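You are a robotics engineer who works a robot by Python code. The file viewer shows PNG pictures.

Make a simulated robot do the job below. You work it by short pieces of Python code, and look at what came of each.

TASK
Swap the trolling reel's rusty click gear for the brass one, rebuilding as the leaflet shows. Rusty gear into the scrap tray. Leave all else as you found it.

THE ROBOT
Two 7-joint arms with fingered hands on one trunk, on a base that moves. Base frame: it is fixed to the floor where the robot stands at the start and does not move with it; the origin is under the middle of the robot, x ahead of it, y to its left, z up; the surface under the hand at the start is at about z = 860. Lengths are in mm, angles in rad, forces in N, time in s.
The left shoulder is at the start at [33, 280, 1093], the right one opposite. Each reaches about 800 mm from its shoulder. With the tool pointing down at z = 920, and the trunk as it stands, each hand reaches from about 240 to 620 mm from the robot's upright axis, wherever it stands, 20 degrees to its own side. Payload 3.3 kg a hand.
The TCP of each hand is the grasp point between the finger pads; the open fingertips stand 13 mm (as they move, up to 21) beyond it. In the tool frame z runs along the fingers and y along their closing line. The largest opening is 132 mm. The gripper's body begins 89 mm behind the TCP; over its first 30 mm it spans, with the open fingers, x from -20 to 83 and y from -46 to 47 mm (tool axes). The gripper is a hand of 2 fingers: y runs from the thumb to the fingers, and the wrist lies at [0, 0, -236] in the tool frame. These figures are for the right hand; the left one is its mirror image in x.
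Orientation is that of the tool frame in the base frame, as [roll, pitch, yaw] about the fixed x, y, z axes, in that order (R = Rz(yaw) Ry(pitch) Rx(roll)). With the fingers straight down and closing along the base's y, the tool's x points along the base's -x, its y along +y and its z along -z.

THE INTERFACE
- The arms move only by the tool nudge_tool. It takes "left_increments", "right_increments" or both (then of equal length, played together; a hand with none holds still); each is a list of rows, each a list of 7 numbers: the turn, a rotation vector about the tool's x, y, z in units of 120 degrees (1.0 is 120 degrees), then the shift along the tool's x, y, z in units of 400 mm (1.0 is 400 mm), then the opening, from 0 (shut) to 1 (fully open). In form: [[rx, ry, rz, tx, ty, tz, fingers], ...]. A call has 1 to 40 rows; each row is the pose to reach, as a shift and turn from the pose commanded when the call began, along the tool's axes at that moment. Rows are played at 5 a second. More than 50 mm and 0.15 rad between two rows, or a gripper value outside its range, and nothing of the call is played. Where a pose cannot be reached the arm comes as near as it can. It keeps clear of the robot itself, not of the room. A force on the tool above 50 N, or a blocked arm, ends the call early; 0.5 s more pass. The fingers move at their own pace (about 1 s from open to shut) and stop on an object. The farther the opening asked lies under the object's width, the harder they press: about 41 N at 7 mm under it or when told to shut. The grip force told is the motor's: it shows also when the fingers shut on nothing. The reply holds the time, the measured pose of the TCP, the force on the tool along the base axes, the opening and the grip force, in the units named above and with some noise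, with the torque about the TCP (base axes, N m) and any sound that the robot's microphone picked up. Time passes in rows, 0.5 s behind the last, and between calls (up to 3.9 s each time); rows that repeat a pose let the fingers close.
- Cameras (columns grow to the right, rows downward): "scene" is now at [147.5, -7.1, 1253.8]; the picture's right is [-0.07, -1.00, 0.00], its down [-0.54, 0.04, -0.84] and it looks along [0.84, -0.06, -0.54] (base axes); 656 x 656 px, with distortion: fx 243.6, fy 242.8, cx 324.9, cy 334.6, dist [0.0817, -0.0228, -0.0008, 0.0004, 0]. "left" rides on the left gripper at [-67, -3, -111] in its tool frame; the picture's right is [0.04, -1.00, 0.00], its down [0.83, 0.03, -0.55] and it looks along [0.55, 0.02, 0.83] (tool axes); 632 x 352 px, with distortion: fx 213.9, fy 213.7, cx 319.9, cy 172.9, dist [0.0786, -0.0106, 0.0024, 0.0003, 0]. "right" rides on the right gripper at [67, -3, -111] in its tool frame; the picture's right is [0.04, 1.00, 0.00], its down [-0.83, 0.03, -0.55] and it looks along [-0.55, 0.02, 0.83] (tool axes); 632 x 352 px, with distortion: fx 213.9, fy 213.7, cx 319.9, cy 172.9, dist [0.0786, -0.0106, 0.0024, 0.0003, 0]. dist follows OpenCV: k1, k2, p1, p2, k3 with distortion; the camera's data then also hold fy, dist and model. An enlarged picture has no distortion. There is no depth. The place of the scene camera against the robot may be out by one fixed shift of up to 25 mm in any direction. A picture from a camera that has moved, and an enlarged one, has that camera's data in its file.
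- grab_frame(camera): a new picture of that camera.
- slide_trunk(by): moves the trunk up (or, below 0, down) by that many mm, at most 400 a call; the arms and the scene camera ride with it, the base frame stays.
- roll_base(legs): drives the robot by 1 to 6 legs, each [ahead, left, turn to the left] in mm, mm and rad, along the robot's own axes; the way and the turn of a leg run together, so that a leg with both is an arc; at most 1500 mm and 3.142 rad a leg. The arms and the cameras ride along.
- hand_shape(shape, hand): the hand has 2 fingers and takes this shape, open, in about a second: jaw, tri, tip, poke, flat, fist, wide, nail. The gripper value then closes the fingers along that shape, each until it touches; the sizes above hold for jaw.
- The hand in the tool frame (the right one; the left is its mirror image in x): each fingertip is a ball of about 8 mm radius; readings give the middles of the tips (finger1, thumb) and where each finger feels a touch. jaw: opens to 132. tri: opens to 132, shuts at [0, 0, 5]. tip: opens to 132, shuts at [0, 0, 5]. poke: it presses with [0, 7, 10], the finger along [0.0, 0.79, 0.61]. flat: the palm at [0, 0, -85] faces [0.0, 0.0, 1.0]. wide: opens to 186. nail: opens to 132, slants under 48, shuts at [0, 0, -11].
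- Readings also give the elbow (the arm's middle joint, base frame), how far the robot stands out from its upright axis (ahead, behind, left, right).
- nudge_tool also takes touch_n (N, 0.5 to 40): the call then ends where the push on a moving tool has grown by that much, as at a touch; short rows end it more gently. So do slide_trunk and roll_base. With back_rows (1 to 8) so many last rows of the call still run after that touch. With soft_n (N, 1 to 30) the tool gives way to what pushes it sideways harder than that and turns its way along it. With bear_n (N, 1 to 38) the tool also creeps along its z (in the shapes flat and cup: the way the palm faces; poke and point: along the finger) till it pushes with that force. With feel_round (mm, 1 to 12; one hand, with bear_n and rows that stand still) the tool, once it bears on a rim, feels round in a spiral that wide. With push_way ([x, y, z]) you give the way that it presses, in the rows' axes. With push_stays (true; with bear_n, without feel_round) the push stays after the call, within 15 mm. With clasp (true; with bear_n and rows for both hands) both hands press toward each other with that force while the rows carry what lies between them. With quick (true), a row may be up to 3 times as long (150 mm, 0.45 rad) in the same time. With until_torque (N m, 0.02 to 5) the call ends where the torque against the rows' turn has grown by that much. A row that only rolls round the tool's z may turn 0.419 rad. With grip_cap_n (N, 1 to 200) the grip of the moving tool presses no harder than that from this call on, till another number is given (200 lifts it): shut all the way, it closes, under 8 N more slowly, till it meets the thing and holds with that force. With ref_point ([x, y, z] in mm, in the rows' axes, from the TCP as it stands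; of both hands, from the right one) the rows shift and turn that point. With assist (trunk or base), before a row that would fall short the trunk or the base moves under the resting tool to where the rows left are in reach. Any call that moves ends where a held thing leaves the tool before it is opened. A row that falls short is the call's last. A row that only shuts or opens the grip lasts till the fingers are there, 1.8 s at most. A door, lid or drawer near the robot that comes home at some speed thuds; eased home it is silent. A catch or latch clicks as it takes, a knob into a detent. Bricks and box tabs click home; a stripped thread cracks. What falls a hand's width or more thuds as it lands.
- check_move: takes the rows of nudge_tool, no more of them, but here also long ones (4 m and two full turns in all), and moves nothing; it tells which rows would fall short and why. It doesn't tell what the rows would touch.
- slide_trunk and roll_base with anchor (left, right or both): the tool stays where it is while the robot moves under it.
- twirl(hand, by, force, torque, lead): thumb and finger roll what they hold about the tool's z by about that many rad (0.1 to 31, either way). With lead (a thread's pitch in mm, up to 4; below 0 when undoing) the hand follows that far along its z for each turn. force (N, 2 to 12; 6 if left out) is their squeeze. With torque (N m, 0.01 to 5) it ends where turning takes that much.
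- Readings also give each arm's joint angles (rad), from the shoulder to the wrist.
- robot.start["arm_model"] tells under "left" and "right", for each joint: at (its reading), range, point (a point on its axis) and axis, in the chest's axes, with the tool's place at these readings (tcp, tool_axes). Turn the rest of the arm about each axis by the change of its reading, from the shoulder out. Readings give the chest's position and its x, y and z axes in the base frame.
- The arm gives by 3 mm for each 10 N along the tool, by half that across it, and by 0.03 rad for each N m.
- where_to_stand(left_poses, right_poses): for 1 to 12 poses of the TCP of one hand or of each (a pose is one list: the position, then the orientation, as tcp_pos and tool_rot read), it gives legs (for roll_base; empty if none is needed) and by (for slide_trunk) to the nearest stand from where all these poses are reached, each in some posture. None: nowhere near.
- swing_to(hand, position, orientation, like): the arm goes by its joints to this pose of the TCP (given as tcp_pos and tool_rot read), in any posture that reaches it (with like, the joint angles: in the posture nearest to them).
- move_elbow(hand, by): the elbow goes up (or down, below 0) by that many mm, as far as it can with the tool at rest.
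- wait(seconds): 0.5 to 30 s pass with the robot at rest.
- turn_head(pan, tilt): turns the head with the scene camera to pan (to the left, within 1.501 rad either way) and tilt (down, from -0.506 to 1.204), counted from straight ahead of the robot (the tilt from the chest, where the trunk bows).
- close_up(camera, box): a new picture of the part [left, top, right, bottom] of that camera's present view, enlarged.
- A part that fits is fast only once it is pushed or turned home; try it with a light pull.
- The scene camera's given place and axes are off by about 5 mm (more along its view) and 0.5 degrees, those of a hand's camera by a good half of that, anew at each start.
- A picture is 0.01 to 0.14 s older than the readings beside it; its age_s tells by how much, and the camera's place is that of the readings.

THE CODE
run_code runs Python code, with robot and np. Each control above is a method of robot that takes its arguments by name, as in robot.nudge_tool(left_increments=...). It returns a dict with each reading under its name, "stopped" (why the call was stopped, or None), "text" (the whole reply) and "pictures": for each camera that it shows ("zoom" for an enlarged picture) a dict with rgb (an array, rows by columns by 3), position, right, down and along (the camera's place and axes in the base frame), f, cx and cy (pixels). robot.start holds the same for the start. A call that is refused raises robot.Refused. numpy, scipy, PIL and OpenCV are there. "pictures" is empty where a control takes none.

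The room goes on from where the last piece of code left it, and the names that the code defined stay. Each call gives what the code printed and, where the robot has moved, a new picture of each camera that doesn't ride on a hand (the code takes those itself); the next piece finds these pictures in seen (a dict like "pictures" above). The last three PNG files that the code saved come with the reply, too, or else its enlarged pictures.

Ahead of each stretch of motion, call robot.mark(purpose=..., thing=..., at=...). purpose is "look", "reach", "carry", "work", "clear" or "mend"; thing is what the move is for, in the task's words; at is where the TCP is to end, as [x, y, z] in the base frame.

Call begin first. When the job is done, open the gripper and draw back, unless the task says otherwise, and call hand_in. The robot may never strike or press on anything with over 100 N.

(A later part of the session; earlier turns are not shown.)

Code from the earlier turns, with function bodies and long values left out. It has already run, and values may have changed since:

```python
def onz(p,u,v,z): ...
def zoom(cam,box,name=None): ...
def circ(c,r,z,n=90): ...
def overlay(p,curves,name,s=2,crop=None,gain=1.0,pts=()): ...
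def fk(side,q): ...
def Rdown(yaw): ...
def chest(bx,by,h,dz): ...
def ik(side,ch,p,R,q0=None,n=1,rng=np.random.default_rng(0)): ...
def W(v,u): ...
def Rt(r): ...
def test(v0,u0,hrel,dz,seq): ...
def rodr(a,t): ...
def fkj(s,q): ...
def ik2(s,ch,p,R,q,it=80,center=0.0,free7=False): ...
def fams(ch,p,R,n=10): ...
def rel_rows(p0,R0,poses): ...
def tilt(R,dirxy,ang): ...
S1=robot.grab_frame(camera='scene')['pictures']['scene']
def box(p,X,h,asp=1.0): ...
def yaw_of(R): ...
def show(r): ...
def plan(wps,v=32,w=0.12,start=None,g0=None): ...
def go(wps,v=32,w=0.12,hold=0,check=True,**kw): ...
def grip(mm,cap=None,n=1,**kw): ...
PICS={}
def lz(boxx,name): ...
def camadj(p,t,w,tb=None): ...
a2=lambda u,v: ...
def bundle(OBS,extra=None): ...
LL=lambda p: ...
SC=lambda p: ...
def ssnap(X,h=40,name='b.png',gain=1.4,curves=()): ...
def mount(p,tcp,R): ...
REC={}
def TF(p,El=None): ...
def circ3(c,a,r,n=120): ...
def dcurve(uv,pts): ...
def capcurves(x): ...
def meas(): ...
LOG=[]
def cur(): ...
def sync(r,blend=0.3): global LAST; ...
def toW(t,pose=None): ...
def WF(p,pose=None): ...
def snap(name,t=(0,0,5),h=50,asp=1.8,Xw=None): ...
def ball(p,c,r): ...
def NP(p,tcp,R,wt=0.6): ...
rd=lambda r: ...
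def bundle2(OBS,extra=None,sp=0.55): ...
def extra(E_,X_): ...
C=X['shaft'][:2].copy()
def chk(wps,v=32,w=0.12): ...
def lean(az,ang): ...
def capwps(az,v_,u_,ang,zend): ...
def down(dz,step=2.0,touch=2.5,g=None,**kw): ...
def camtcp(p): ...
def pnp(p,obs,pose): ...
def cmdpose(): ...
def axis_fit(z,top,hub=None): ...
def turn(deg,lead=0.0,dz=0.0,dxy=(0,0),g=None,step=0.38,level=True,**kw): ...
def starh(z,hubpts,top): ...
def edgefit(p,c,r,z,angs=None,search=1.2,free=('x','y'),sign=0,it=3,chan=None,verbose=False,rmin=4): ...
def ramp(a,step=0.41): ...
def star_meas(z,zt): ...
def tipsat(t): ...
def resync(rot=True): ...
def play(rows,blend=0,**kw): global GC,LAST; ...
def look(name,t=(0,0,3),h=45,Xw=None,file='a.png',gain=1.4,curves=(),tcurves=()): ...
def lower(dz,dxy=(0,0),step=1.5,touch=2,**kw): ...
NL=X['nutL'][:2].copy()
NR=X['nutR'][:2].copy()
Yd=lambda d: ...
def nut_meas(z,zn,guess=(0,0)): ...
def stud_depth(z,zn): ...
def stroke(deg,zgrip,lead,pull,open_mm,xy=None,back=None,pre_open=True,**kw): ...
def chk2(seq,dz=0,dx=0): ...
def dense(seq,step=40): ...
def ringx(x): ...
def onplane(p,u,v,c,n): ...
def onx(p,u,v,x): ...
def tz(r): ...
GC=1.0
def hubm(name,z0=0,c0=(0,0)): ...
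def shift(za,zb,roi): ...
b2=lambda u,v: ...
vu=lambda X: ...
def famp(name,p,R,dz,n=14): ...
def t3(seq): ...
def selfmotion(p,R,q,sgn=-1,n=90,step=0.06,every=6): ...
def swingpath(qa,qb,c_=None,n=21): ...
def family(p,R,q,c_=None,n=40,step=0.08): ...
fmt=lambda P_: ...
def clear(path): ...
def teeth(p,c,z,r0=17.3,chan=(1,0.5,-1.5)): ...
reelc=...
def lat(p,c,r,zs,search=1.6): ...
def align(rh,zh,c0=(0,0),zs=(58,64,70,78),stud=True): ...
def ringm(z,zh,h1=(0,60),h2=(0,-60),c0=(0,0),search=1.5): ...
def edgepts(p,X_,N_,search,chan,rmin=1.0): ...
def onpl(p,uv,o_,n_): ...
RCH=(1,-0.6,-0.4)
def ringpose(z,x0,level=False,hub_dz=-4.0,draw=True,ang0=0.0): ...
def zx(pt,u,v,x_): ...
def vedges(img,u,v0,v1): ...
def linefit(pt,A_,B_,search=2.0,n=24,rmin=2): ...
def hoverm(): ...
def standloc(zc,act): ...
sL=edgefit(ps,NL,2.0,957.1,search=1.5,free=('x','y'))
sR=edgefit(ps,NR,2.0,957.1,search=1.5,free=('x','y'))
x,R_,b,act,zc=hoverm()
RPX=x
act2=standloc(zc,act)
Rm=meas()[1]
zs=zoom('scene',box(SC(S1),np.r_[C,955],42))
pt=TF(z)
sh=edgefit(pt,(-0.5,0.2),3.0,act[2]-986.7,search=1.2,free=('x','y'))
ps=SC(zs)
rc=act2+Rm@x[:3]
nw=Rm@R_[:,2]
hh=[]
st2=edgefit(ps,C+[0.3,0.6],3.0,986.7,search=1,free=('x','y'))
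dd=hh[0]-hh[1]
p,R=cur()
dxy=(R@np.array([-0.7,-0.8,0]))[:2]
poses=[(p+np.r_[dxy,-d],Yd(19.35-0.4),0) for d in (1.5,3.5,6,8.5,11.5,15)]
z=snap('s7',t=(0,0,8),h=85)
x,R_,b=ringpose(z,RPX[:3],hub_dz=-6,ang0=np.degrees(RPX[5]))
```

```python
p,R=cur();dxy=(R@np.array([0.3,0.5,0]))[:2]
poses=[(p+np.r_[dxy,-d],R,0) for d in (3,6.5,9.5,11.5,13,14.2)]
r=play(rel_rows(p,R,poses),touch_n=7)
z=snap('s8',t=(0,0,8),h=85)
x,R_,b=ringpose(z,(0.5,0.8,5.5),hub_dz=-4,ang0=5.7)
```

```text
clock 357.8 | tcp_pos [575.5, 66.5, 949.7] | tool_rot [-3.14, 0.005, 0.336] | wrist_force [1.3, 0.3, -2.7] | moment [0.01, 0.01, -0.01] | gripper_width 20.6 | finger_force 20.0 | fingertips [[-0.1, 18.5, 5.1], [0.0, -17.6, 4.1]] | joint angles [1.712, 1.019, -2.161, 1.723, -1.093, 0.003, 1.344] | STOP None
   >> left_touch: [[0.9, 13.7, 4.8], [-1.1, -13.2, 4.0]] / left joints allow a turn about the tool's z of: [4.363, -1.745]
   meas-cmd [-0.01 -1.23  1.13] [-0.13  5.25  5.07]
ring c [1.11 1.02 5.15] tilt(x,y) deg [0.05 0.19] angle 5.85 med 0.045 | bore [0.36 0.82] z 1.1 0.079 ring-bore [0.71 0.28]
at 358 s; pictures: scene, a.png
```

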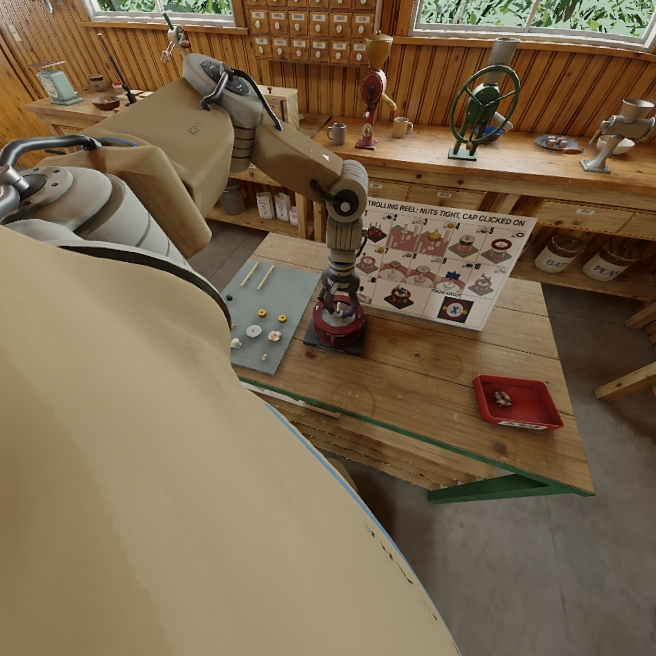

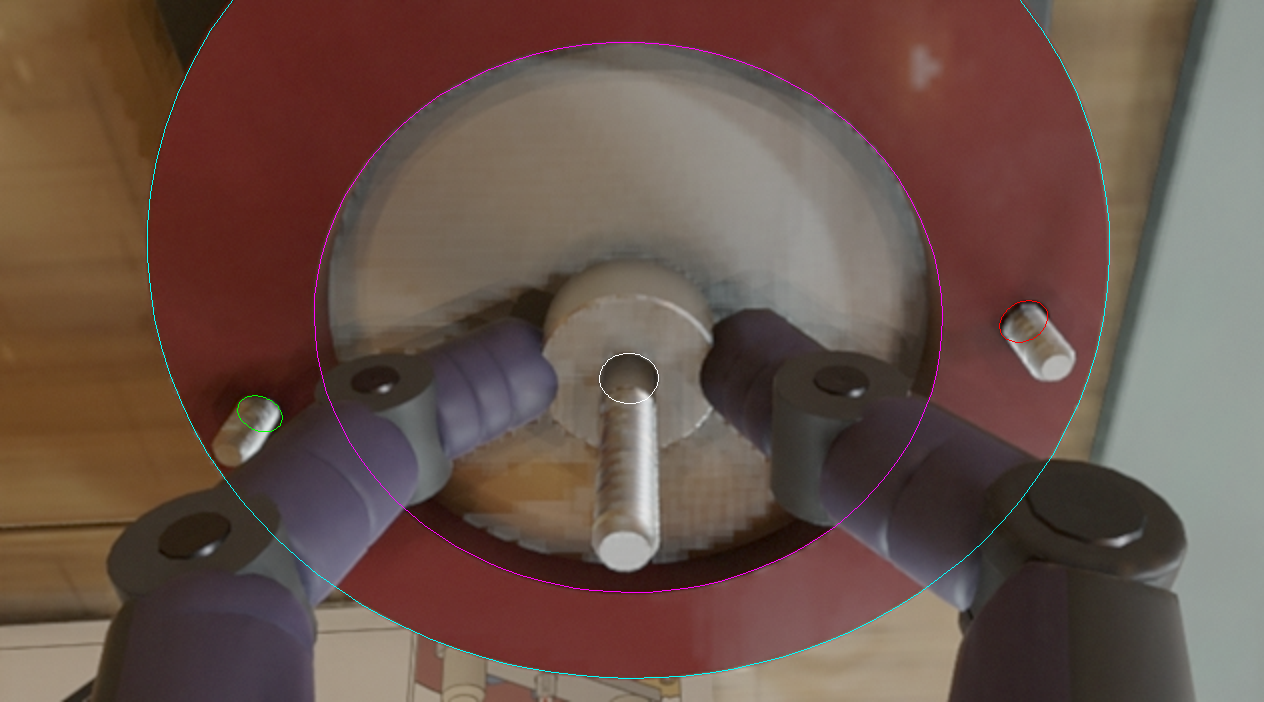

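```python
p,R=cur()
robot.mark(purpose='clear',thing='spool and ring, seated',at=[*map(float,C),1003.0])
r=play(rel_rows(p,R,[(p+[0,0,-0.9],R,0),(p+[0,0,-0.9],R,36/132)]))
for r_ in LOG:
    if 56<r_['clock']<102 or 150<r_['clock']<232: print(r_['clock'],np.round(r_['left_tcp_pos'],1),'yaw %.0f'%np.degrees(r_['left_tool_rot'][2]),'j7',r_['left_joint angles'][6],'F',r_['left_wrist_force'],'M',r_['left_moment'],'f',r_['left_finger_force'],r_['stopped'],[l for l in r_['text'].split('\n') if 'sound' in l or 'heard' in l])
print({k:(v[0],np.degrees(yaw_of(v[1])).round(1)) for k,v in REC.items() if isinstance(v,tuple) and len(v)==2})
```

```text
clock 359.3 | tcp_pos [575.4, 67.6, 948.6] | tool_rot [-3.14, 0.005, 0.336] | wrist_force [0.3, -0.2, -0.7] | moment [-0.01, 0.04, 0.0] | gripper_width 39.0 | finger_force 19.9 | fingertips [[-0.3, 23.3, 4.2], [-0.6, -26.1, 3.3]] | joint angles [1.707, 1.019, -2.161, 1.717, -1.087, 0.003, 1.34] | STOP None
   >> left joints allow a turn about the tool's z of: [4.363, -1.745]
   meas-cmd [-0.11 -0.13  0.93] [-0.13  5.25  5.07]
56.6 [575.3  67.6 968. ] yaw 175 j7 -2.058 F [0.7, -0.1, -0.6] M [0.04, 0.0, -0.04] f 0.0 None []
57.7 [576.5  68.2 969.3] yaw 175 j7 -2.056 F [3.7, 2.0, 3.1] M [0.15, -0.15, 0.08] f 9.0 None []
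60.1 [574.6  66.3 971. ] yaw -125 j7 -1.021 F [-0.1, 1.8, -3.1] M [-0.02, -0.01, -0.09] f 10.2 None []
62.6 [576.3  66.1 971.4] yaw 82 j7 2.573 F [4.2, -0.3, -3.7] M [0.01, -0.02, 0.0] f 10.0 None []
72.7 [576.9  64.9 972.1] yaw 82 j7 2.562 F [2.0, -0.3, -0.7] M [-0.01, -0.02, -0.04] f 8.0 None []
81.6 [575.8  65.7 973.1] yaw 82 j7 2.571 F [0.0, 2.5, -4.1] M [-0.02, 0.02, -0.03] f 8.2 None []
91.6 [576.5  66.  973.7] yaw 82 j7 2.576 F [-0.6, 0.2, 0.3] M [0.06, 0.02, -0.01] f 8.1 None []
100.8 [576.1  66.6 975. ] yaw 82 j7 2.562 F [-1.2, 1.3, -0.9] M [0.03, 0.02, -0.01] f 4.2 None []
150.6 [550.6 120.7 958. ] yaw 155 j7 -2.44 F [-0.1, -0.7, 0.1] M [0.01, -0.04, -0.04] f 0.0 None []
152.0 [550.4 120.7 957.9] yaw 155 j7 -2.442 F [-0.8, -0.3, -0.6] M [0.0, 0.0, -0.02] f 14.1 None []
155.6 [550.5 120.8 961.3] yaw 100 j7 2.738 F [0.6, -1.8, -0.5] M [0.0, -0.08, -0.04] f 14.0 None []
164.2 [550.9 121.6 960.6] yaw 100 j7 2.723 F [0.7, -2.6, 2.1] M [-0.05, 0.04, -0.05] f 7.9 None []
172.9 [550.8 121.2 964.1] yaw 100 j7 2.728 F [1.4, -1.2, -1.3] M [-0.01, 0.0, -0.01] f 7.7 None []
181.5 [550.4 121.1 963.1] yaw 100 j7 2.735 F [-0.1, -2.4, -1.2] M [-0.01, 0.0, 0.02] f 7.2 None []
183.2 [551.  123.5 981.2] yaw 100 j7 2.737 F [0.2, 0.9, -1.0] M [-0.02, 0.03, 0.01] f 3.1 None []
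186.2 [499.6 217.7 884.9] yaw 21 j7 1.07 F [0.0, -0.8, -0.2] M [0.01, 0.05, -0.01] f 3.7 None []
187.3 [499.5 219.  882.9] yaw 21 j7 1.063 F [1.0, 0.0, 1.3] M [0.02, 0.04, -0.02] f 2.4 stopped in row 3 (left hand): the force on the tool changed by as much as was asked; the commanded pose now lies on the row's line, as far along as the tool got []
188.7 [499.2 219.1 882.5] yaw 21 j7 1.063 F [0.1, -0.2, -0.1] M [0.0, 0.04, -0.02] f 6.3 None []
195.8 [601.   10.7 976. ] yaw 138 j7 -2.552 F [-0.3, 0.7, -0.2] M [0.0, -0.02, 0.04] f 0.0 None []
197.1 [601.5  13.  960.4] yaw 138 j7 -2.552 F [0.6, 0.8, 0.2] M [-0.01, -0.01, -0.01] f 0.0 None []
198.6 [601.3  12.9 959.9] yaw 138 j7 -2.552 F [0.1, -1.0, 0.5] M [0.02, -0.01, -0.03] f 13.8 None []
202.3 [601.6  13.2 960.8] yaw 83 j7 2.765 F [-0.1, -1.4, 0.0] M [-0.02, 0.01, 0.0] f 14.2 None []
210.6 [601.7  12.4 960.4] yaw 83 j7 2.766 F [0.0, 1.8, -2.8] M [0.01, -0.01, -0.05] f 8.3 None []
219.4 [601.4  10.5 962.5] yaw 83 j7 2.763 F [-0.7, -2.5, -0.9] M [-0.01, 0.02, -0.02] f 8.2 None []
221.0 [600.   10.1 974. ] yaw 83 j7 2.738 F [0.0, 0.5, 0.5] M [-0.03, 0.02, 0.01] f 6.5 stopped in row 6 (left hand): the held thing left the tool; the commanded pose is now the measured one []
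229.3 [600.8  11.3 963.8] yaw 83 j7 2.744 F [-0.1, 1.3, -0.4] M [0.04, 0.01, -0.02] f 7.7 None []
231.0 [600.7  10.9 982.8] yaw 83 j7 2.731 F [0.1, 0.5, -0.1] M [0.03, -0.03, -0.01] f 8.4 None []
{'cap_grip': (array([576.9,  65.3, 986.4]), np.float64(-65.5)), 'handle': (array([575.99,  66.57, 989.2 ]), np.float64(-155.4)), 'handle_mat': (array([330. , 288.2, 890.9]), np.float64(-155.4)), 'star': (array([575.94,  65.79, 976.44]), np.float64(81.6)), 'star_mat': (array([360.42, 374.58, 888.23]), np.float64(21.1)), 'w1': (array([576.47,  65.81, 960.6 ]), np.float64(55.0)), 'w1_mat': (array([409.97, 250.39, 883.92]), np.float64(55.0)), 'w2': (array([576.6 ,  67.88, 956.3 ]), np.float64(55.0)), 'w2_mat': (array([435.29, 190.11, 883.33]), np.float64(55.0)), 'nL': (array([550.7 , 121.91, 962.65]), np.float64(100.0)), 'nL_mat': (array([499.77, 219.07, 883.87]), np.float64(21.0)), 'nR': (array([600.94,  12.08, 962.65]), np.float64(83.0)), 'nR_mat': (array([474.23, 284.18, 884.97]), np.float64(21.0)), 'ring': (array([576.24,  66.63, 937.8 ]), np.float64(24.7)), 'spool_mat': (array([573.76, 258.72, 915.13]), np.float64(24.7)), 'gear_reel': (array([576.09,  66.54, 905.23]), np.float64(-11.0))}
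at 359 s; pictures: scene
```

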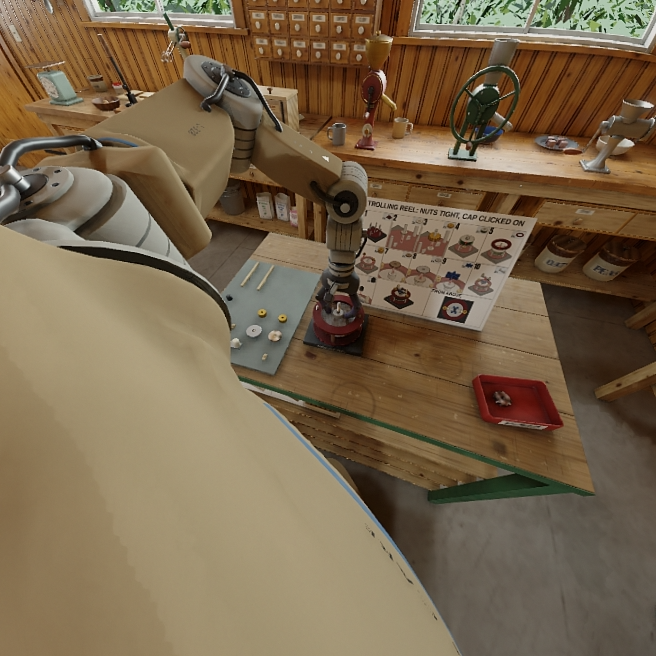

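```python
p,R=cur();pn=REC['nL_mat'][0][:2];RN=Yd(112)
robot.mark(purpose='reach',thing='first brass nut',at=[*map(float,pn),883.5])
r=go([(np.r_[p[:2],1008],Yd(21),36,8),(np.r_[(pn+p[:2])/2,1000],Yd(62),35,50),(np.r_[pn,945],Yd(100),35,30),(np.r_[pn,895],RN,35)],v=[22,30,30,22],w=0.14)
z=look('n0',Xw=np.r_[pn,881.5],h=35,curves=[circ(pn,12.5,881.5)])
zn=z['act'][2]-881.5;m=nut_meas(z,zn);print(zn,m)
zs=ssnap(np.r_[C,925],h=40,name='b.png',gain=2.0,curves=[circ(C+[0.3,0.6],71.8,944.5),circ(C+[0.3,0.6],13.7,948.3)])
```

```text
clock 363.2 | tcp_pos [499.4, 219.3, 893.7] | tool_rot [-3.137, -0.001, 1.956] | wrist_force [-0.8, 0.3, 1.6] | moment [0.0, -0.03, 0.03] | gripper_width 33.4 | finger_force 0.0 | fingertips [[0.0, 25.1, 5.9], [0.7, -26.6, 5.0]] | joint angles [1.527, 1.473, -2.171, 1.703, -0.929, -0.082, 2.487] | STOP None
   >> left joints allow a turn about the tool's z of: [5.411, -0.524]
   meas-cmd [-0.37  0.23 -1.3 ] [-0.8   4.63  1.23]
   cam-cmd [-0.09  1.11 -2.06] cmd [499.77 219.07 895.  ]
11.82169139916141 (array([ 0.6 , -1.21,  3.25, 11.82]), 0.055, 36)
at 363 s; pictures: scene, a.png, b.png
```

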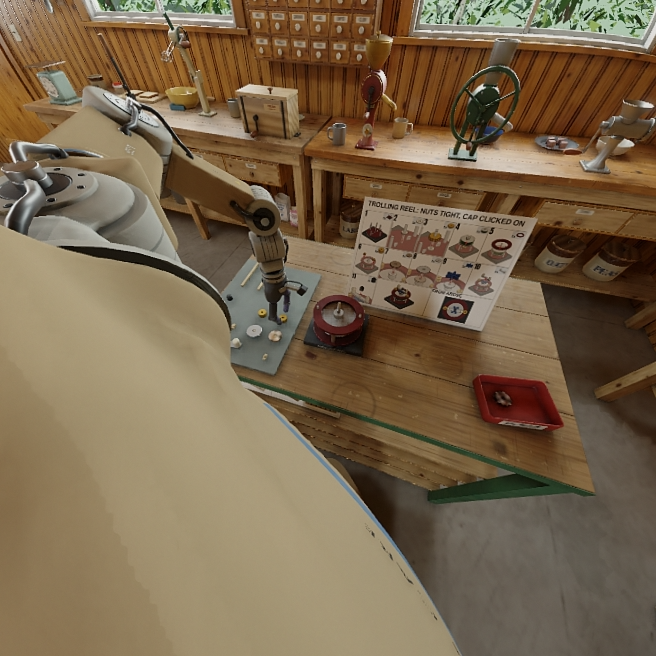

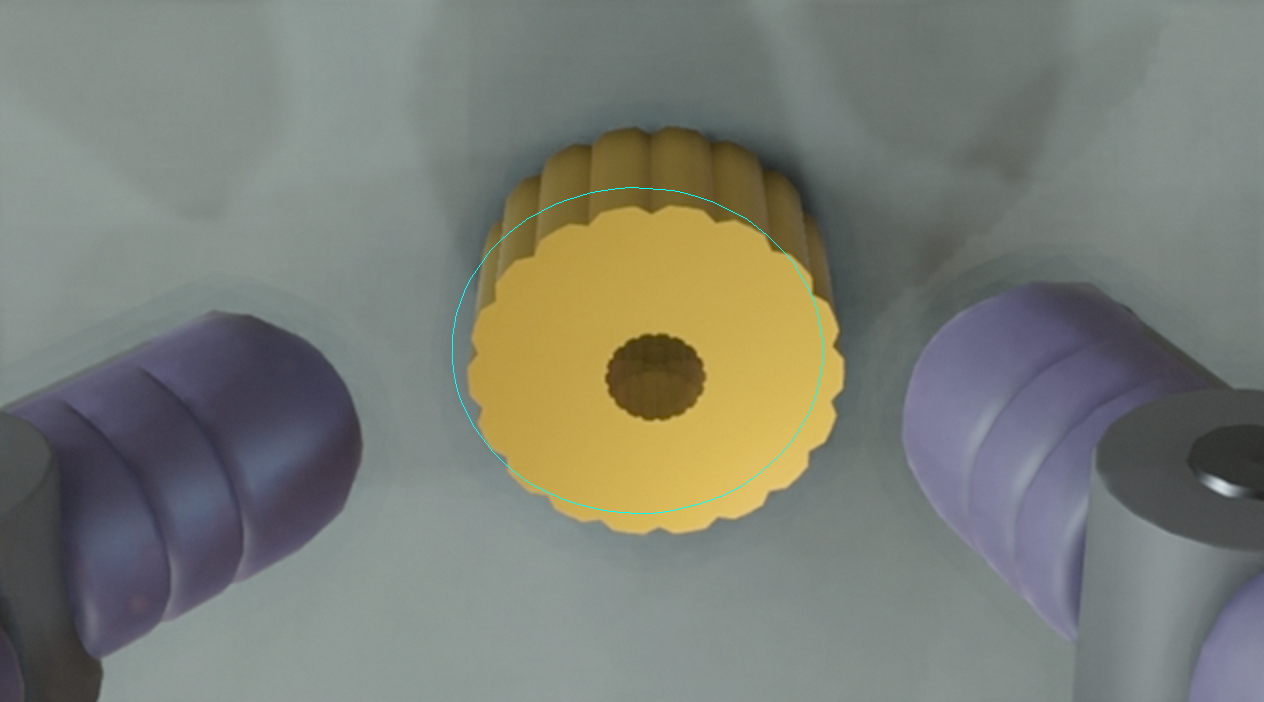

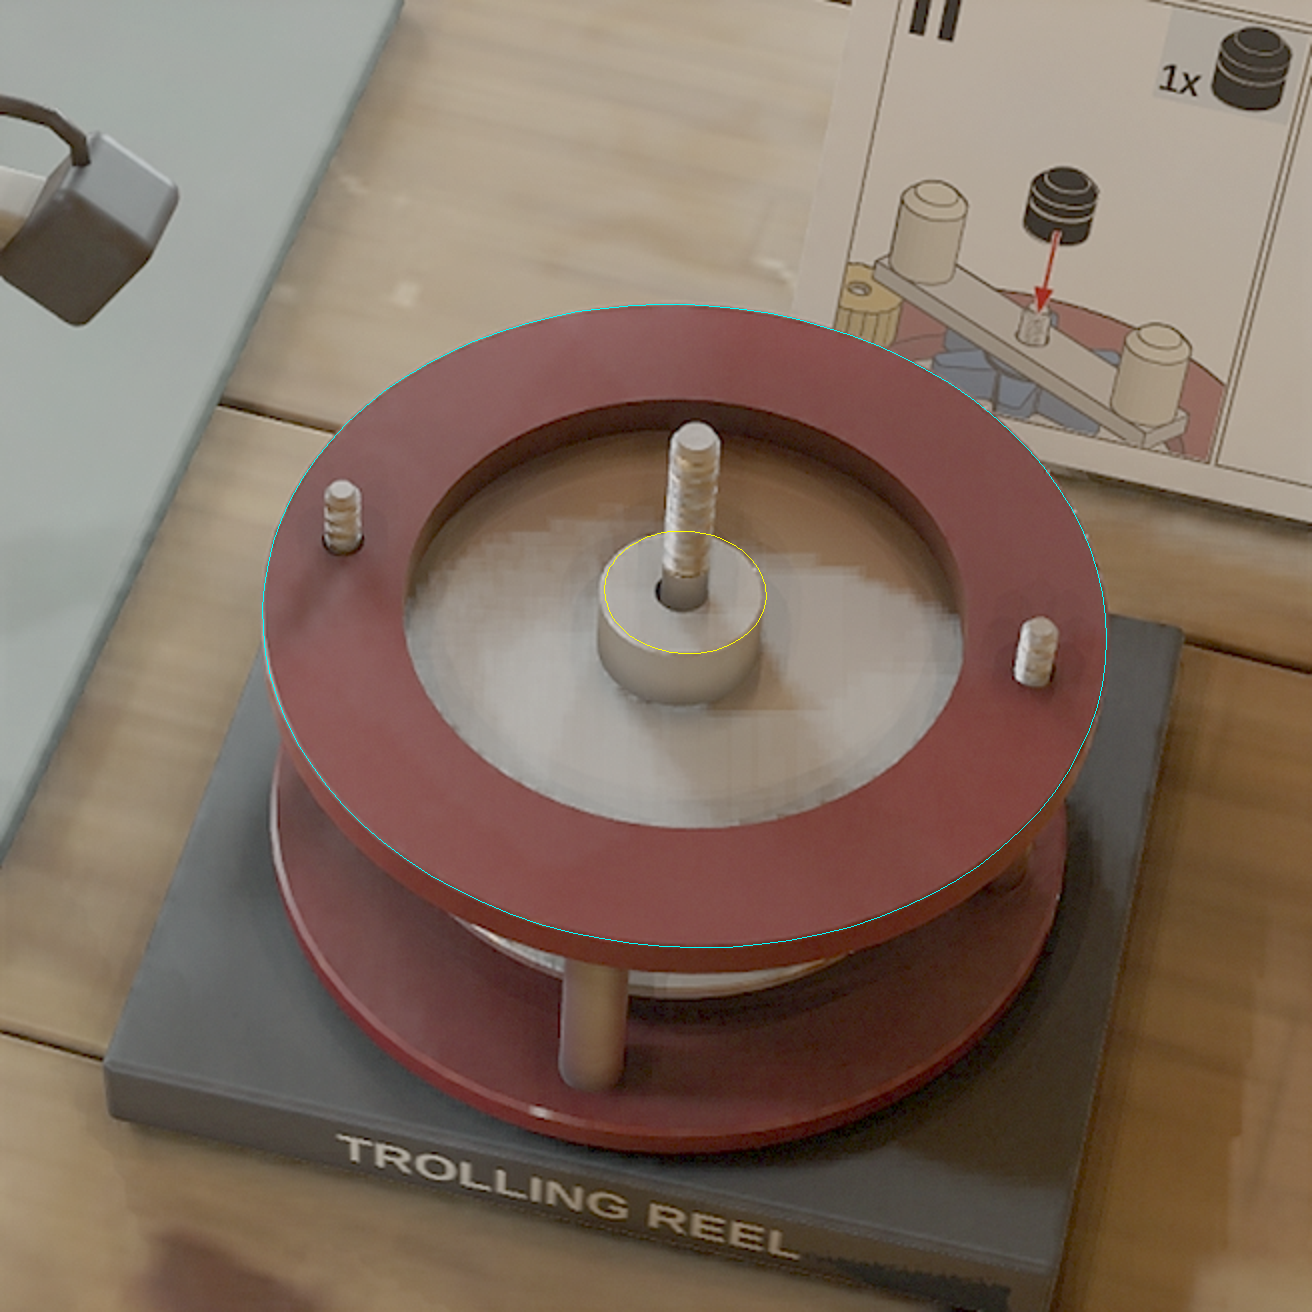

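```python
def descend(dxy,dz,g=None,n=4):
    p,R=cur();fr={3:(0.4,0.8,1),4:(0.3,0.65,0.9,1),5:(0.2,0.5,0.78,0.94,1)}[n];gg=GC if g is None else g/132
    return play(rel_rows(p,R,[(p+R@np.r_[np.array(dxy)*min(1,(i+1)/2),dz*f],R,gg) for i,f in enumerate(fr)]))
r=descend((0.5,-1.2),10.0)
z=look('n1',t=(0,0,3),h=35,tcurves=[circ((0,0),12.5,1.8)])
zn=z['act'][2]-881.5;m=nut_meas(z,zn);print(zn,m)
```

```text
clock 364.5 | tcp_pos [498.3, 219.5, 884.1] | tool_rot [-3.139, 0.0, 1.954] | wrist_force [-0.5, -0.1, -0.4] | moment [-0.03, -0.01, 0.03] | gripper_width 33.4 | finger_force 0.2 | fingertips [[0.0, 25.1, 5.9], [0.7, -26.6, 5.0]] | joint angles [1.494, 1.457, -2.182, 1.693, -0.885, -0.086, 2.489] | STOP None
   >> left joints allow a turn about the tool's z of: [5.411, -0.524]
   meas-cmd [-0.17  0.41 -0.9 ] [-0.97  2.4  -0.77]
   cam-cmd [ 0.34 -0.46 -0.06] cmd [498.47 219.09 885.  ]
3.020317672788792 (array([0.88, 1.04, 3.25, 3.02]), 0.058, 36)
at 364 s; pictures: scene, a.png
```

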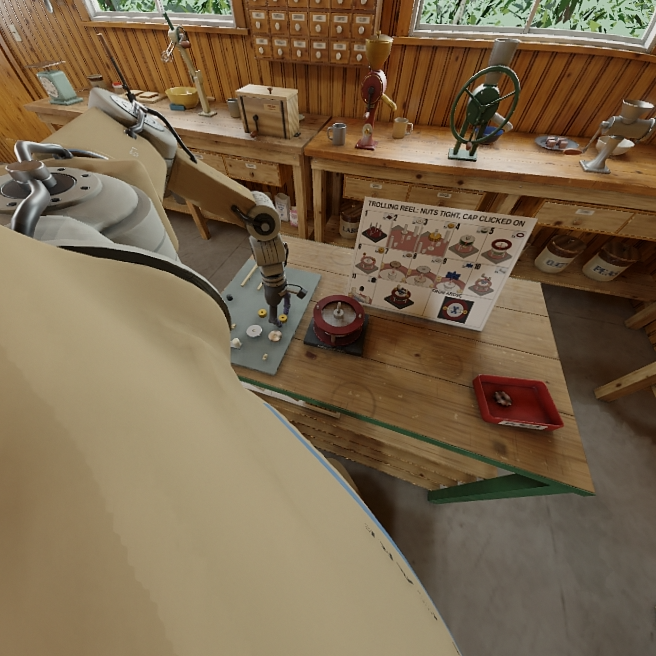

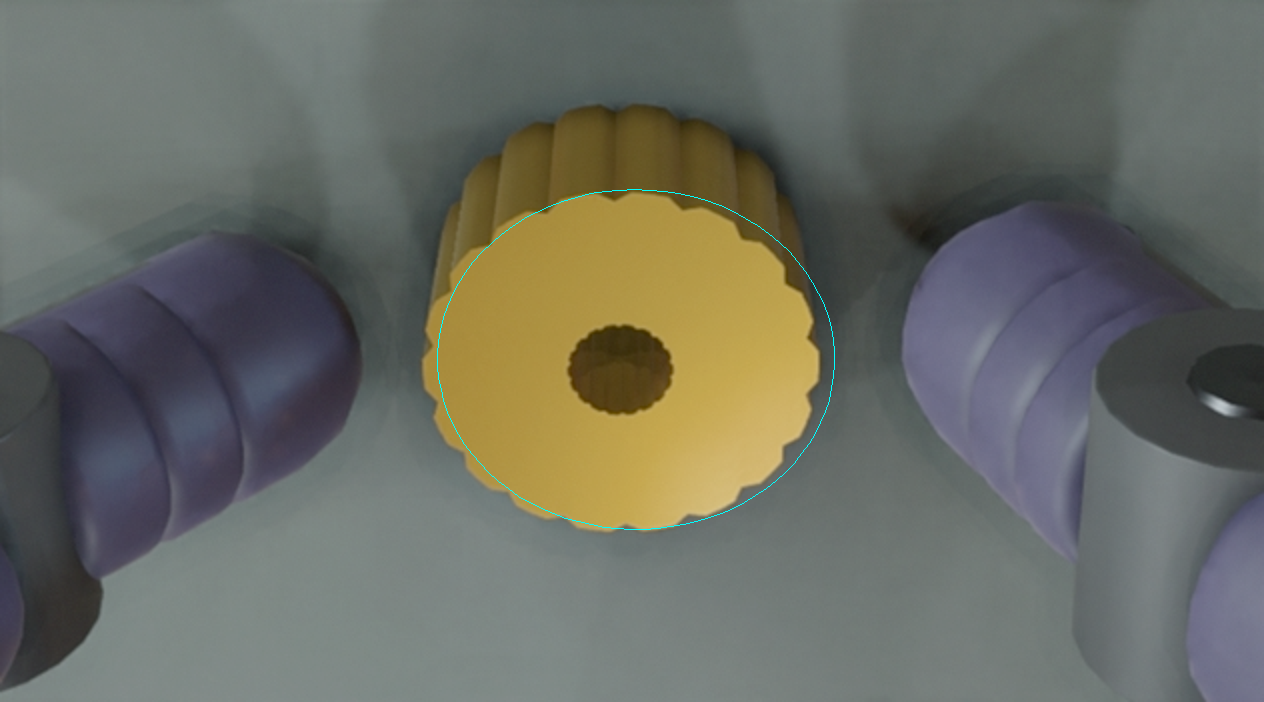

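```python
row=[0,0,0,0.3/400,0.5/400,0.7/400,0]
r=play([row,row,row],grip_cap_n=7)
z=snap('n2',t=(0,0,3),h=35);zn=(camtcp(z)[0][2]+meas()[0][2])/2-881.5;m=nut_meas(z,zn);print(zn,m)
robot.mark(purpose='carry',thing='first brass nut, onto the left stud',at=[*map(float,NL),963.5])
p,R=cur();tg=NL-(RN@np.r_[m[0][:2],0])[:2]*0.7
r=go([(np.r_[p[:2],905],None,None,8),(np.r_[p[:2]+(tg-p[:2])*0.25,990],None,None,35),(np.r_[tg,993],RN,None,10),(np.r_[tg,977],RN)],v=[14,28,24,9])
z=look('n3',t=(0,0,12),h=45,curves=reelc[:3],gain=1.6)
zs=zoom('scene',box(SC(S1),np.r_[NL,962],14));overlay(SC(zs),[circ(NL,2.0,957.1)],'b.png',gain=1.8)
```

```text
clock 365.8 | tcp_pos [498.9, 219.3, 884.1] | tool_rot [-3.139, 0.0, 1.956] | wrist_force [0.2, -0.4, -0.7] | moment [0.0, -0.03, -0.01] | gripper_width 19.6 | finger_force 7.3 | fingertips [[-0.5, 17.7, 5.1], [0.5, -16.9, 4.1]] | joint angles [1.492, 1.456, -2.182, 1.689, -0.881, -0.084, 2.487] | STOP None
   >> left_mean force: [0.23, 0.03, 0.16] / left_touch: [[1.5, 12.0, 5.3], [-1.7, -10.9, 3.5]] / left joints allow a turn about the tool's z of: [5.411, -0.524]
   meas-cmd [ 0.08 -0.25 -0.2 ] [-0.97  2.4   1.23]
2.4593984452963014 (array([1.04, 0.79, 3.25, 2.46]), 0.07, 36)
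  clock 368.3 | tcp_pos [550.1, 119.5, 976.4] | tool_rot [-3.137, -0.001, 1.956] | wrist_force [0.3, -0.9, -0.4] | moment [0.01, -0.04, 0.01] | gripper_width 19.6 | finger_force 7.4 | fingertips [[-0.5, 17.7, 5.1], [0.5, -16.9, 4.1]] | joint angles [1.642, 1.265, -1.911, 1.826, -1.297, -0.047, 2.834] | STOP None
   >> left_touch: [[1.6, 12.0, 5.0], [-1.2, -11.5, 4.3]] / left joints allow a turn about the tool's z of: [5.934, -0.175]
   meas-cmd [-0.43 -0.38 -0.6 ] [-0.8   4.63  1.23]
   cam-cmd [-0.63 -1.17 -1.24] cmd [550.53 119.88 977.  ]
at 368 s; pictures: scene, a.png, b.png
```

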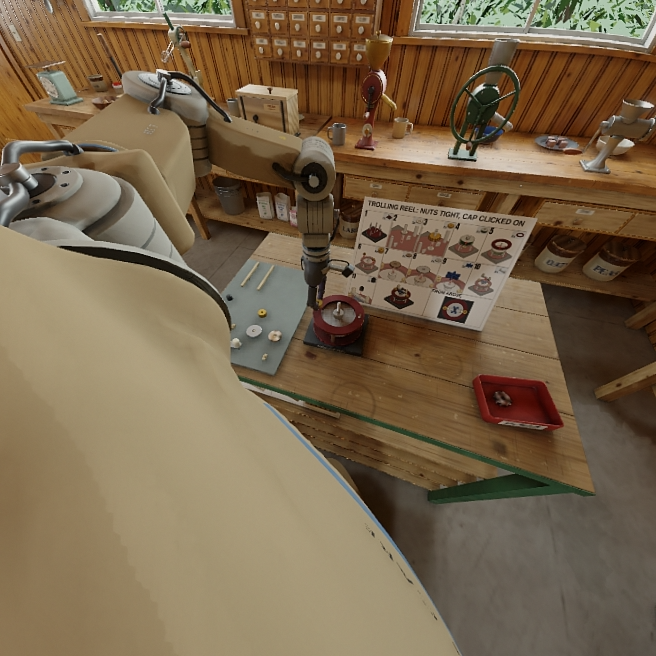

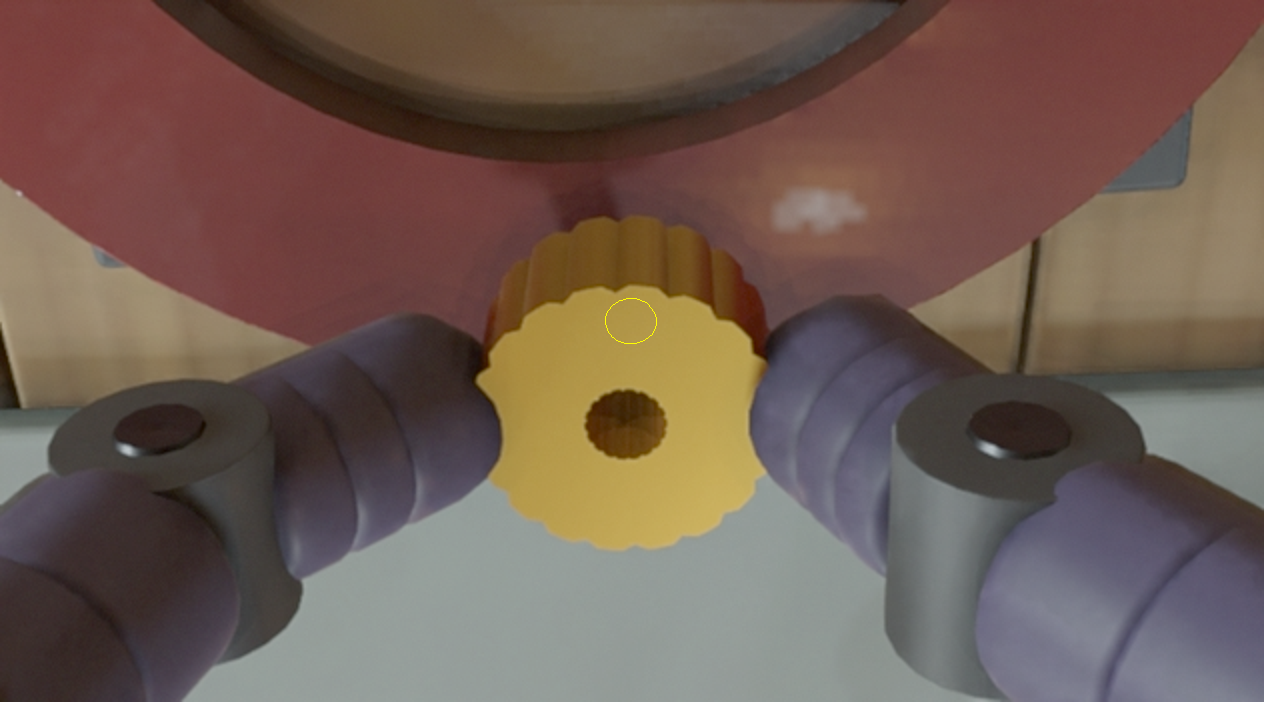

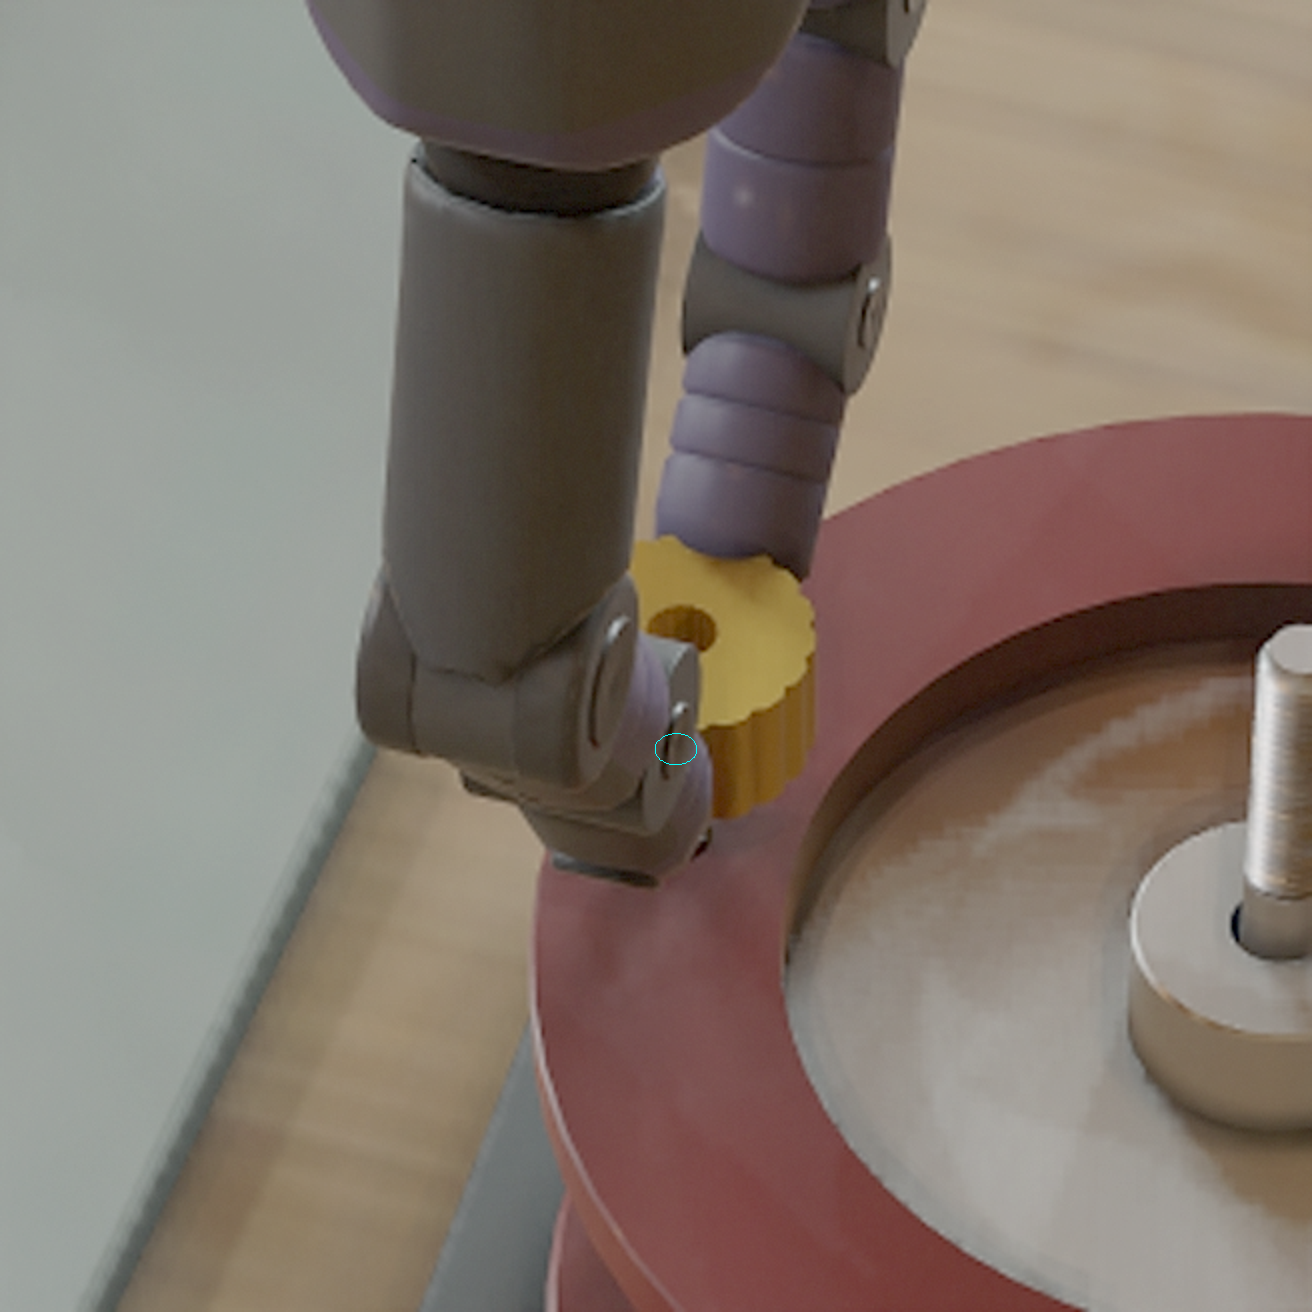

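```python
YC=(1,0.7,-1.7)
def nutpose(z,z0=2.3,c0=(0.8,0.6)):
    pt=TF(z)
    t=edgefit(pt,c0,12.35,z0,angs=list(range(-55,56,3))+list(range(125,236,3)),search=1.2,free=('x','y','z'),rmin=2)
    h=nut_meas(z,t[0][3],t[0][:2])
    bt=edgefit(pt,t[0][:2],12.35,t[0][3]+13.5,angs=list(range(135,226,3)),search=1.5,free=('x','y'),rmin=2)
    print('nut top',t,'hole',h[0][:2] if h else None,'bottom',bt[0][:2]);return t[0],bt[0]
nutpose(PICS['n1'],2.5,(0.6,1.0));nutpose(PICS['n2']);zz=snap('n3a',t=(0,0,3),h=35);t_,bt=nutpose(zz)
def findC(ztop=986.7,r_=3.0,draw='a.png'):
    p,R=cur();Rm=meas()[1]
    z=snap('fc',Xw=np.r_[C,ztop],h=30);act=(camtcp(z)[0]+meas()[0])/2;g=Rm.T@(np.r_[C,ztop]-act)
    s=edgefit(TF(z),g[:2],r_,g[2],search=1.5,free=('x','y'));overlay(TF(z),[circ(s[0][:2],r_,g[2])],draw,gain=1.5)
    a2_=np.r_[(np.r_[C,ztop]-Rm@np.r_[s[0][:2],g[2]])[:2],act[2]];print('shaft fit',s,'tcp',a2_,'readings',act);return a2_,Rm
act,Rm=findC()
print('stud in tool',Rm.T@(np.r_[NL,957.1]-act))
zz=snap('n3b',Xw=np.r_[C+(NL-C)*0.6,944.5],h=80);g=Rm.T@(np.r_[C,944.5]-act)
ri=edgefit(TF(zz),g[:2],48,g[2],angs=list(range(-70,71,3)),search=1.5,free=('x','y'),chan=(1,0,0),rmin=1);ro=edgefit(TF(zz),g[:2],71.8,g[2],angs=list(range(22,60,2))+list(range(-60,-22,2)),search=1.5,free=('x','y'),chan=RCH,rmin=1)
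print(g,ri,ro)
```

```text
nut top (array([-0.52,  0.94, 12.35,  0.73]), 0.045, 74) hole [-0.52  0.95] bottom [-0.14  0.98]
nut top (array([-0.51,  0.67, 12.35, -0.06]), 0.043, 74) hole [-0.51  0.69] bottom [-0.11  0.59]
nut top (array([-0.52,  0.69, 12.35,  0.06]), 0.041, 74) hole [-0.49  0.71] bottom [-0.13  0.75]
shaft fit (array([-57.82,   5.02,   3.  , -10.7 ]), 0.041, 90) tcp [549.41 117.82 976.08] readings [550.   119.11 976.08]
stud in tool [ 2.19  2.46 18.97]
[-57.86   5.22  31.5 ] (array([-57.98,   5.27,  48.  ,  31.5 ]), 0.002, 47) (array([-58.1 ,   5.29,  71.8 ,  31.5 ]), 0.013, 36)
at 368 s; pictures: a.png
```

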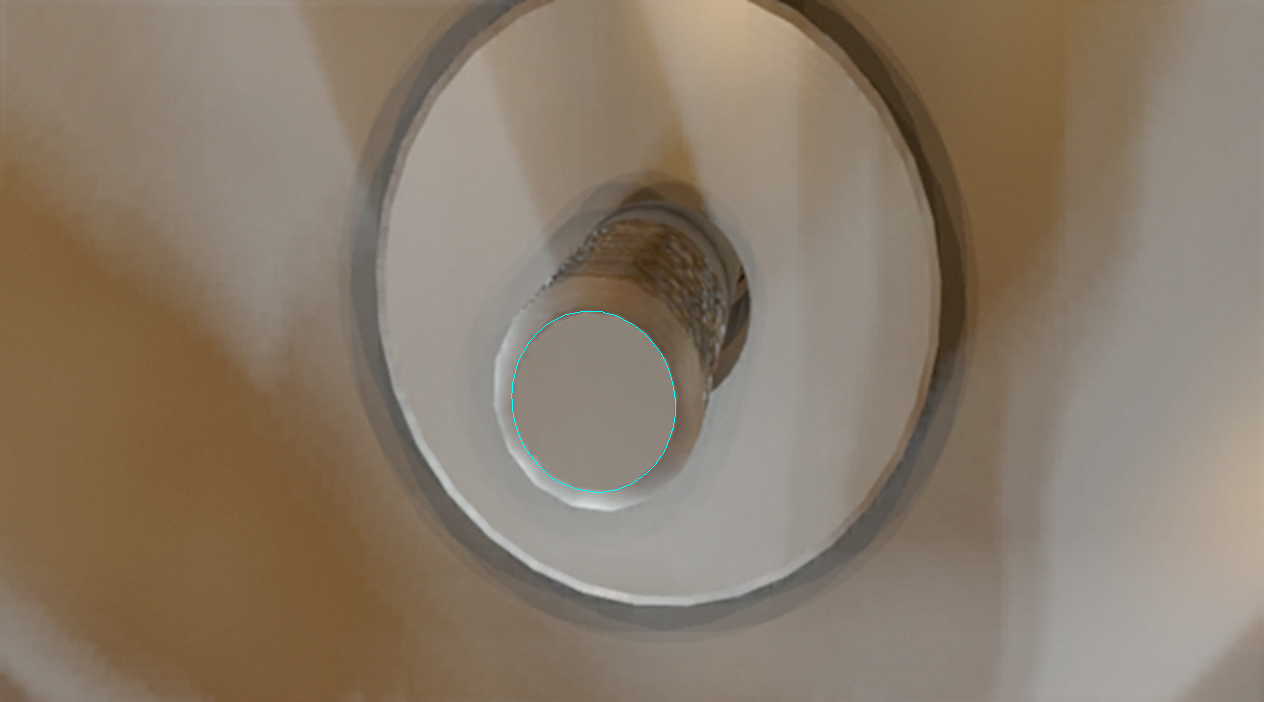

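```python
ps=SC(zs);o=np.array(ps['position']);dv=NL-o[:2];dv/=np.linalg.norm(dv);nl=np.array([-dv[1],dv[0]])
g=onz(ps,*b2(683,628),975.0)
h=edgefit(ps,g[:2],3.25,975.0,angs=list(range(-70,120,6)),search=0.8,free=('x','y'));t=edgefit(ps,g[:2],12.4,975.0,angs=list(range(-130,-10,4)),search=1.0,free=('x','y'))
s2=edgefit(ps,C+[0.2,0.6],3.0,986.7,search=1.0,free=('x','y'))
ri=edgefit(ps,C+[0.2,0.6],48,944.5,angs=list(range(35,150,3)),search=1.5,free=('x','y'),chan=(1,0,0),rmin=1)
print(h,t,s2[0][:2]-C,ri[0][:2]-C)
print('lateral hole-stud',(h[0][:2]-NL-(s2[0][:2]-C))@nl,(t[0][:2]-NL-(s2[0][:2]-C))@nl,'along',(h[0][:2]-NL-(s2[0][:2]-C))@dv,'n in tool',(Rm.T@np.r_[nl,0])[:2],(Rm.T@np.r_[dv,0])[:2], 'tan',np.linalg.norm(NL-o[:2])/(o[2]-975))
```

```text
(array([550.1 , 119.09,   3.25, 975.  ]), 0.021, 32) (array([550.13, 119.04,  12.4 , 975.  ]), 0.064, 30) [-0.45  0.84] [0.5  0.63]
lateral hole-stud -1.7453481732243727 -1.8051391074915257 along -1.8114937110687923 n in tool [ 0.95 -0.32] [0.32 0.95] tan 0.943467162224711
at 368 s; pictures: none, as the robot has not moved
```

```python
r=descend((2.1,1.8),3.6,n=3)
act,Rm=findC()
print('stud in tool',Rm.T@(np.r_[NL,957.1]-act))
```

```text
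clock 369.1 | tcp_pos [549.9, 121.0, 973.5] | tool_rot [-3.137, -0.001, 1.954] | wrist_force [0.2, 0.5, -0.5] | moment [0.02, -0.02, 0.02] | gripper_width 19.6 | finger_force 7.7 | fingertips [[-0.5, 17.7, 5.1], [0.5, -16.9, 4.1]] | joint angles [1.632, 1.265, -1.913, 1.815, -1.286, -0.051, 2.82] | STOP None
   >> left_touch: [[0.9, 12.7, 5.8], [-1.0, -11.2, 3.4]] / left joints allow a turn about the tool's z of: [5.76, -0.175]
   meas-cmd [-1.51 -1.5   0.1 ] [-0.79  4.63 -0.77]
shaft fit (array([-59.62,   3.65,   3.  , -13.81]), 0.043, 90) tcp [550.09 120.05 972.97] readings [550.12 120.8  972.97]
stud in tool [ 0.38  0.97 15.87]
at 369 s; pictures: scene, a.png
```

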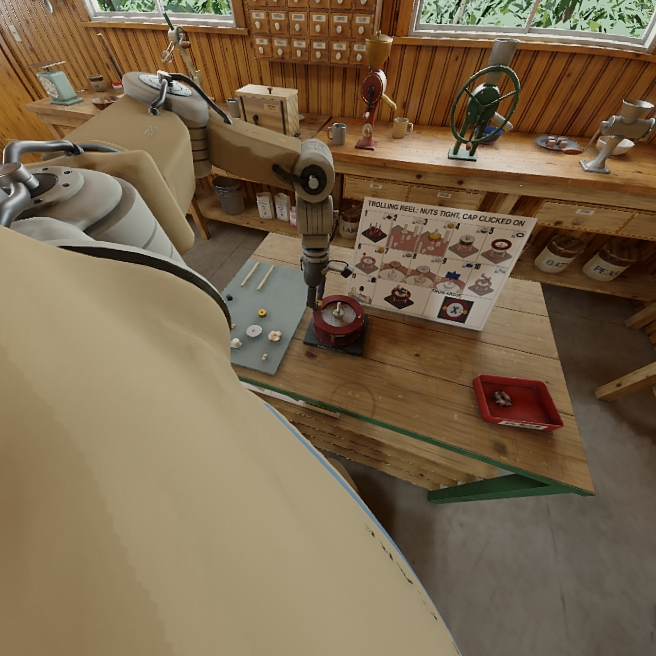

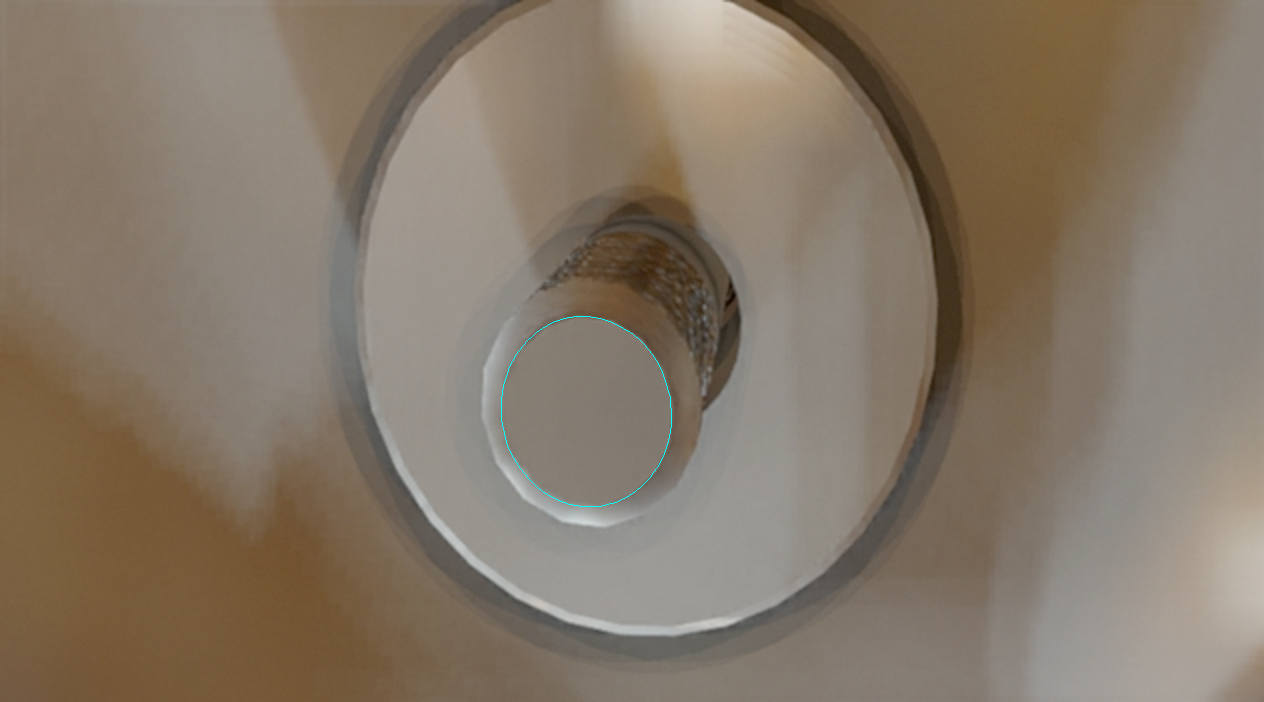

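```python
r=lower(14,dxy=(0.2,0.1),step=2,touch=2.5)
z=look('n4',t=(0,0,3),h=35,gain=1.6)
t_,bt=nutpose(z,0.5,(0,0.7));print(stud_depth(z,t_[3]+0.7))
```

```text
clock 371.3 | tcp_pos [551.1, 121.6, 961.5] | tool_rot [-3.139, -0.001, 1.956] | wrist_force [0.5, 1.0, 0.4] | moment [0.03, 0.01, 0.01] | gripper_width 20.7 | finger_force 6.8 | fingertips [[-0.5, 17.7, 5.1], [0.5, -16.9, 4.1]] | joint angles [1.599, 1.257, -1.918, 1.798, -1.251, -0.065, 2.812] | STOP stopped in row 7 (left hand): the force on the tool changed by as much as was asked; the commanded pose now lies on the row's line, as far along as the tool got
   >> left_touch: [[1.9, 11.8, 5.0], [-1.5, -11.0, 3.6]] / left joints allow a turn about the tool's z of: [5.76, -0.175] / stopped in row 7 (left hand): the force on the tool changed by as much as was asked; the commanded pose now lies on the row's line, as far along as the tool got
   resync [551.8  122.18 961.43] moved [ 0.36 -0.54  2.03] 
   meas-cmd [-0.7  -0.58  0.07] [-0.05  2.78  1.23]
   cam-cmd [-0.84 -0.19  0.51] cmd [551.8  122.18 961.43]
nut top (array([-0.37,  0.95, 12.35, -0.29]), 0.057, 74) hole [-0.34  0.98] bottom [-0.03  1.03]
(array([0.09, 1.01]), -0.5, 6)
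at 371 s; pictures: scene, a.png
```

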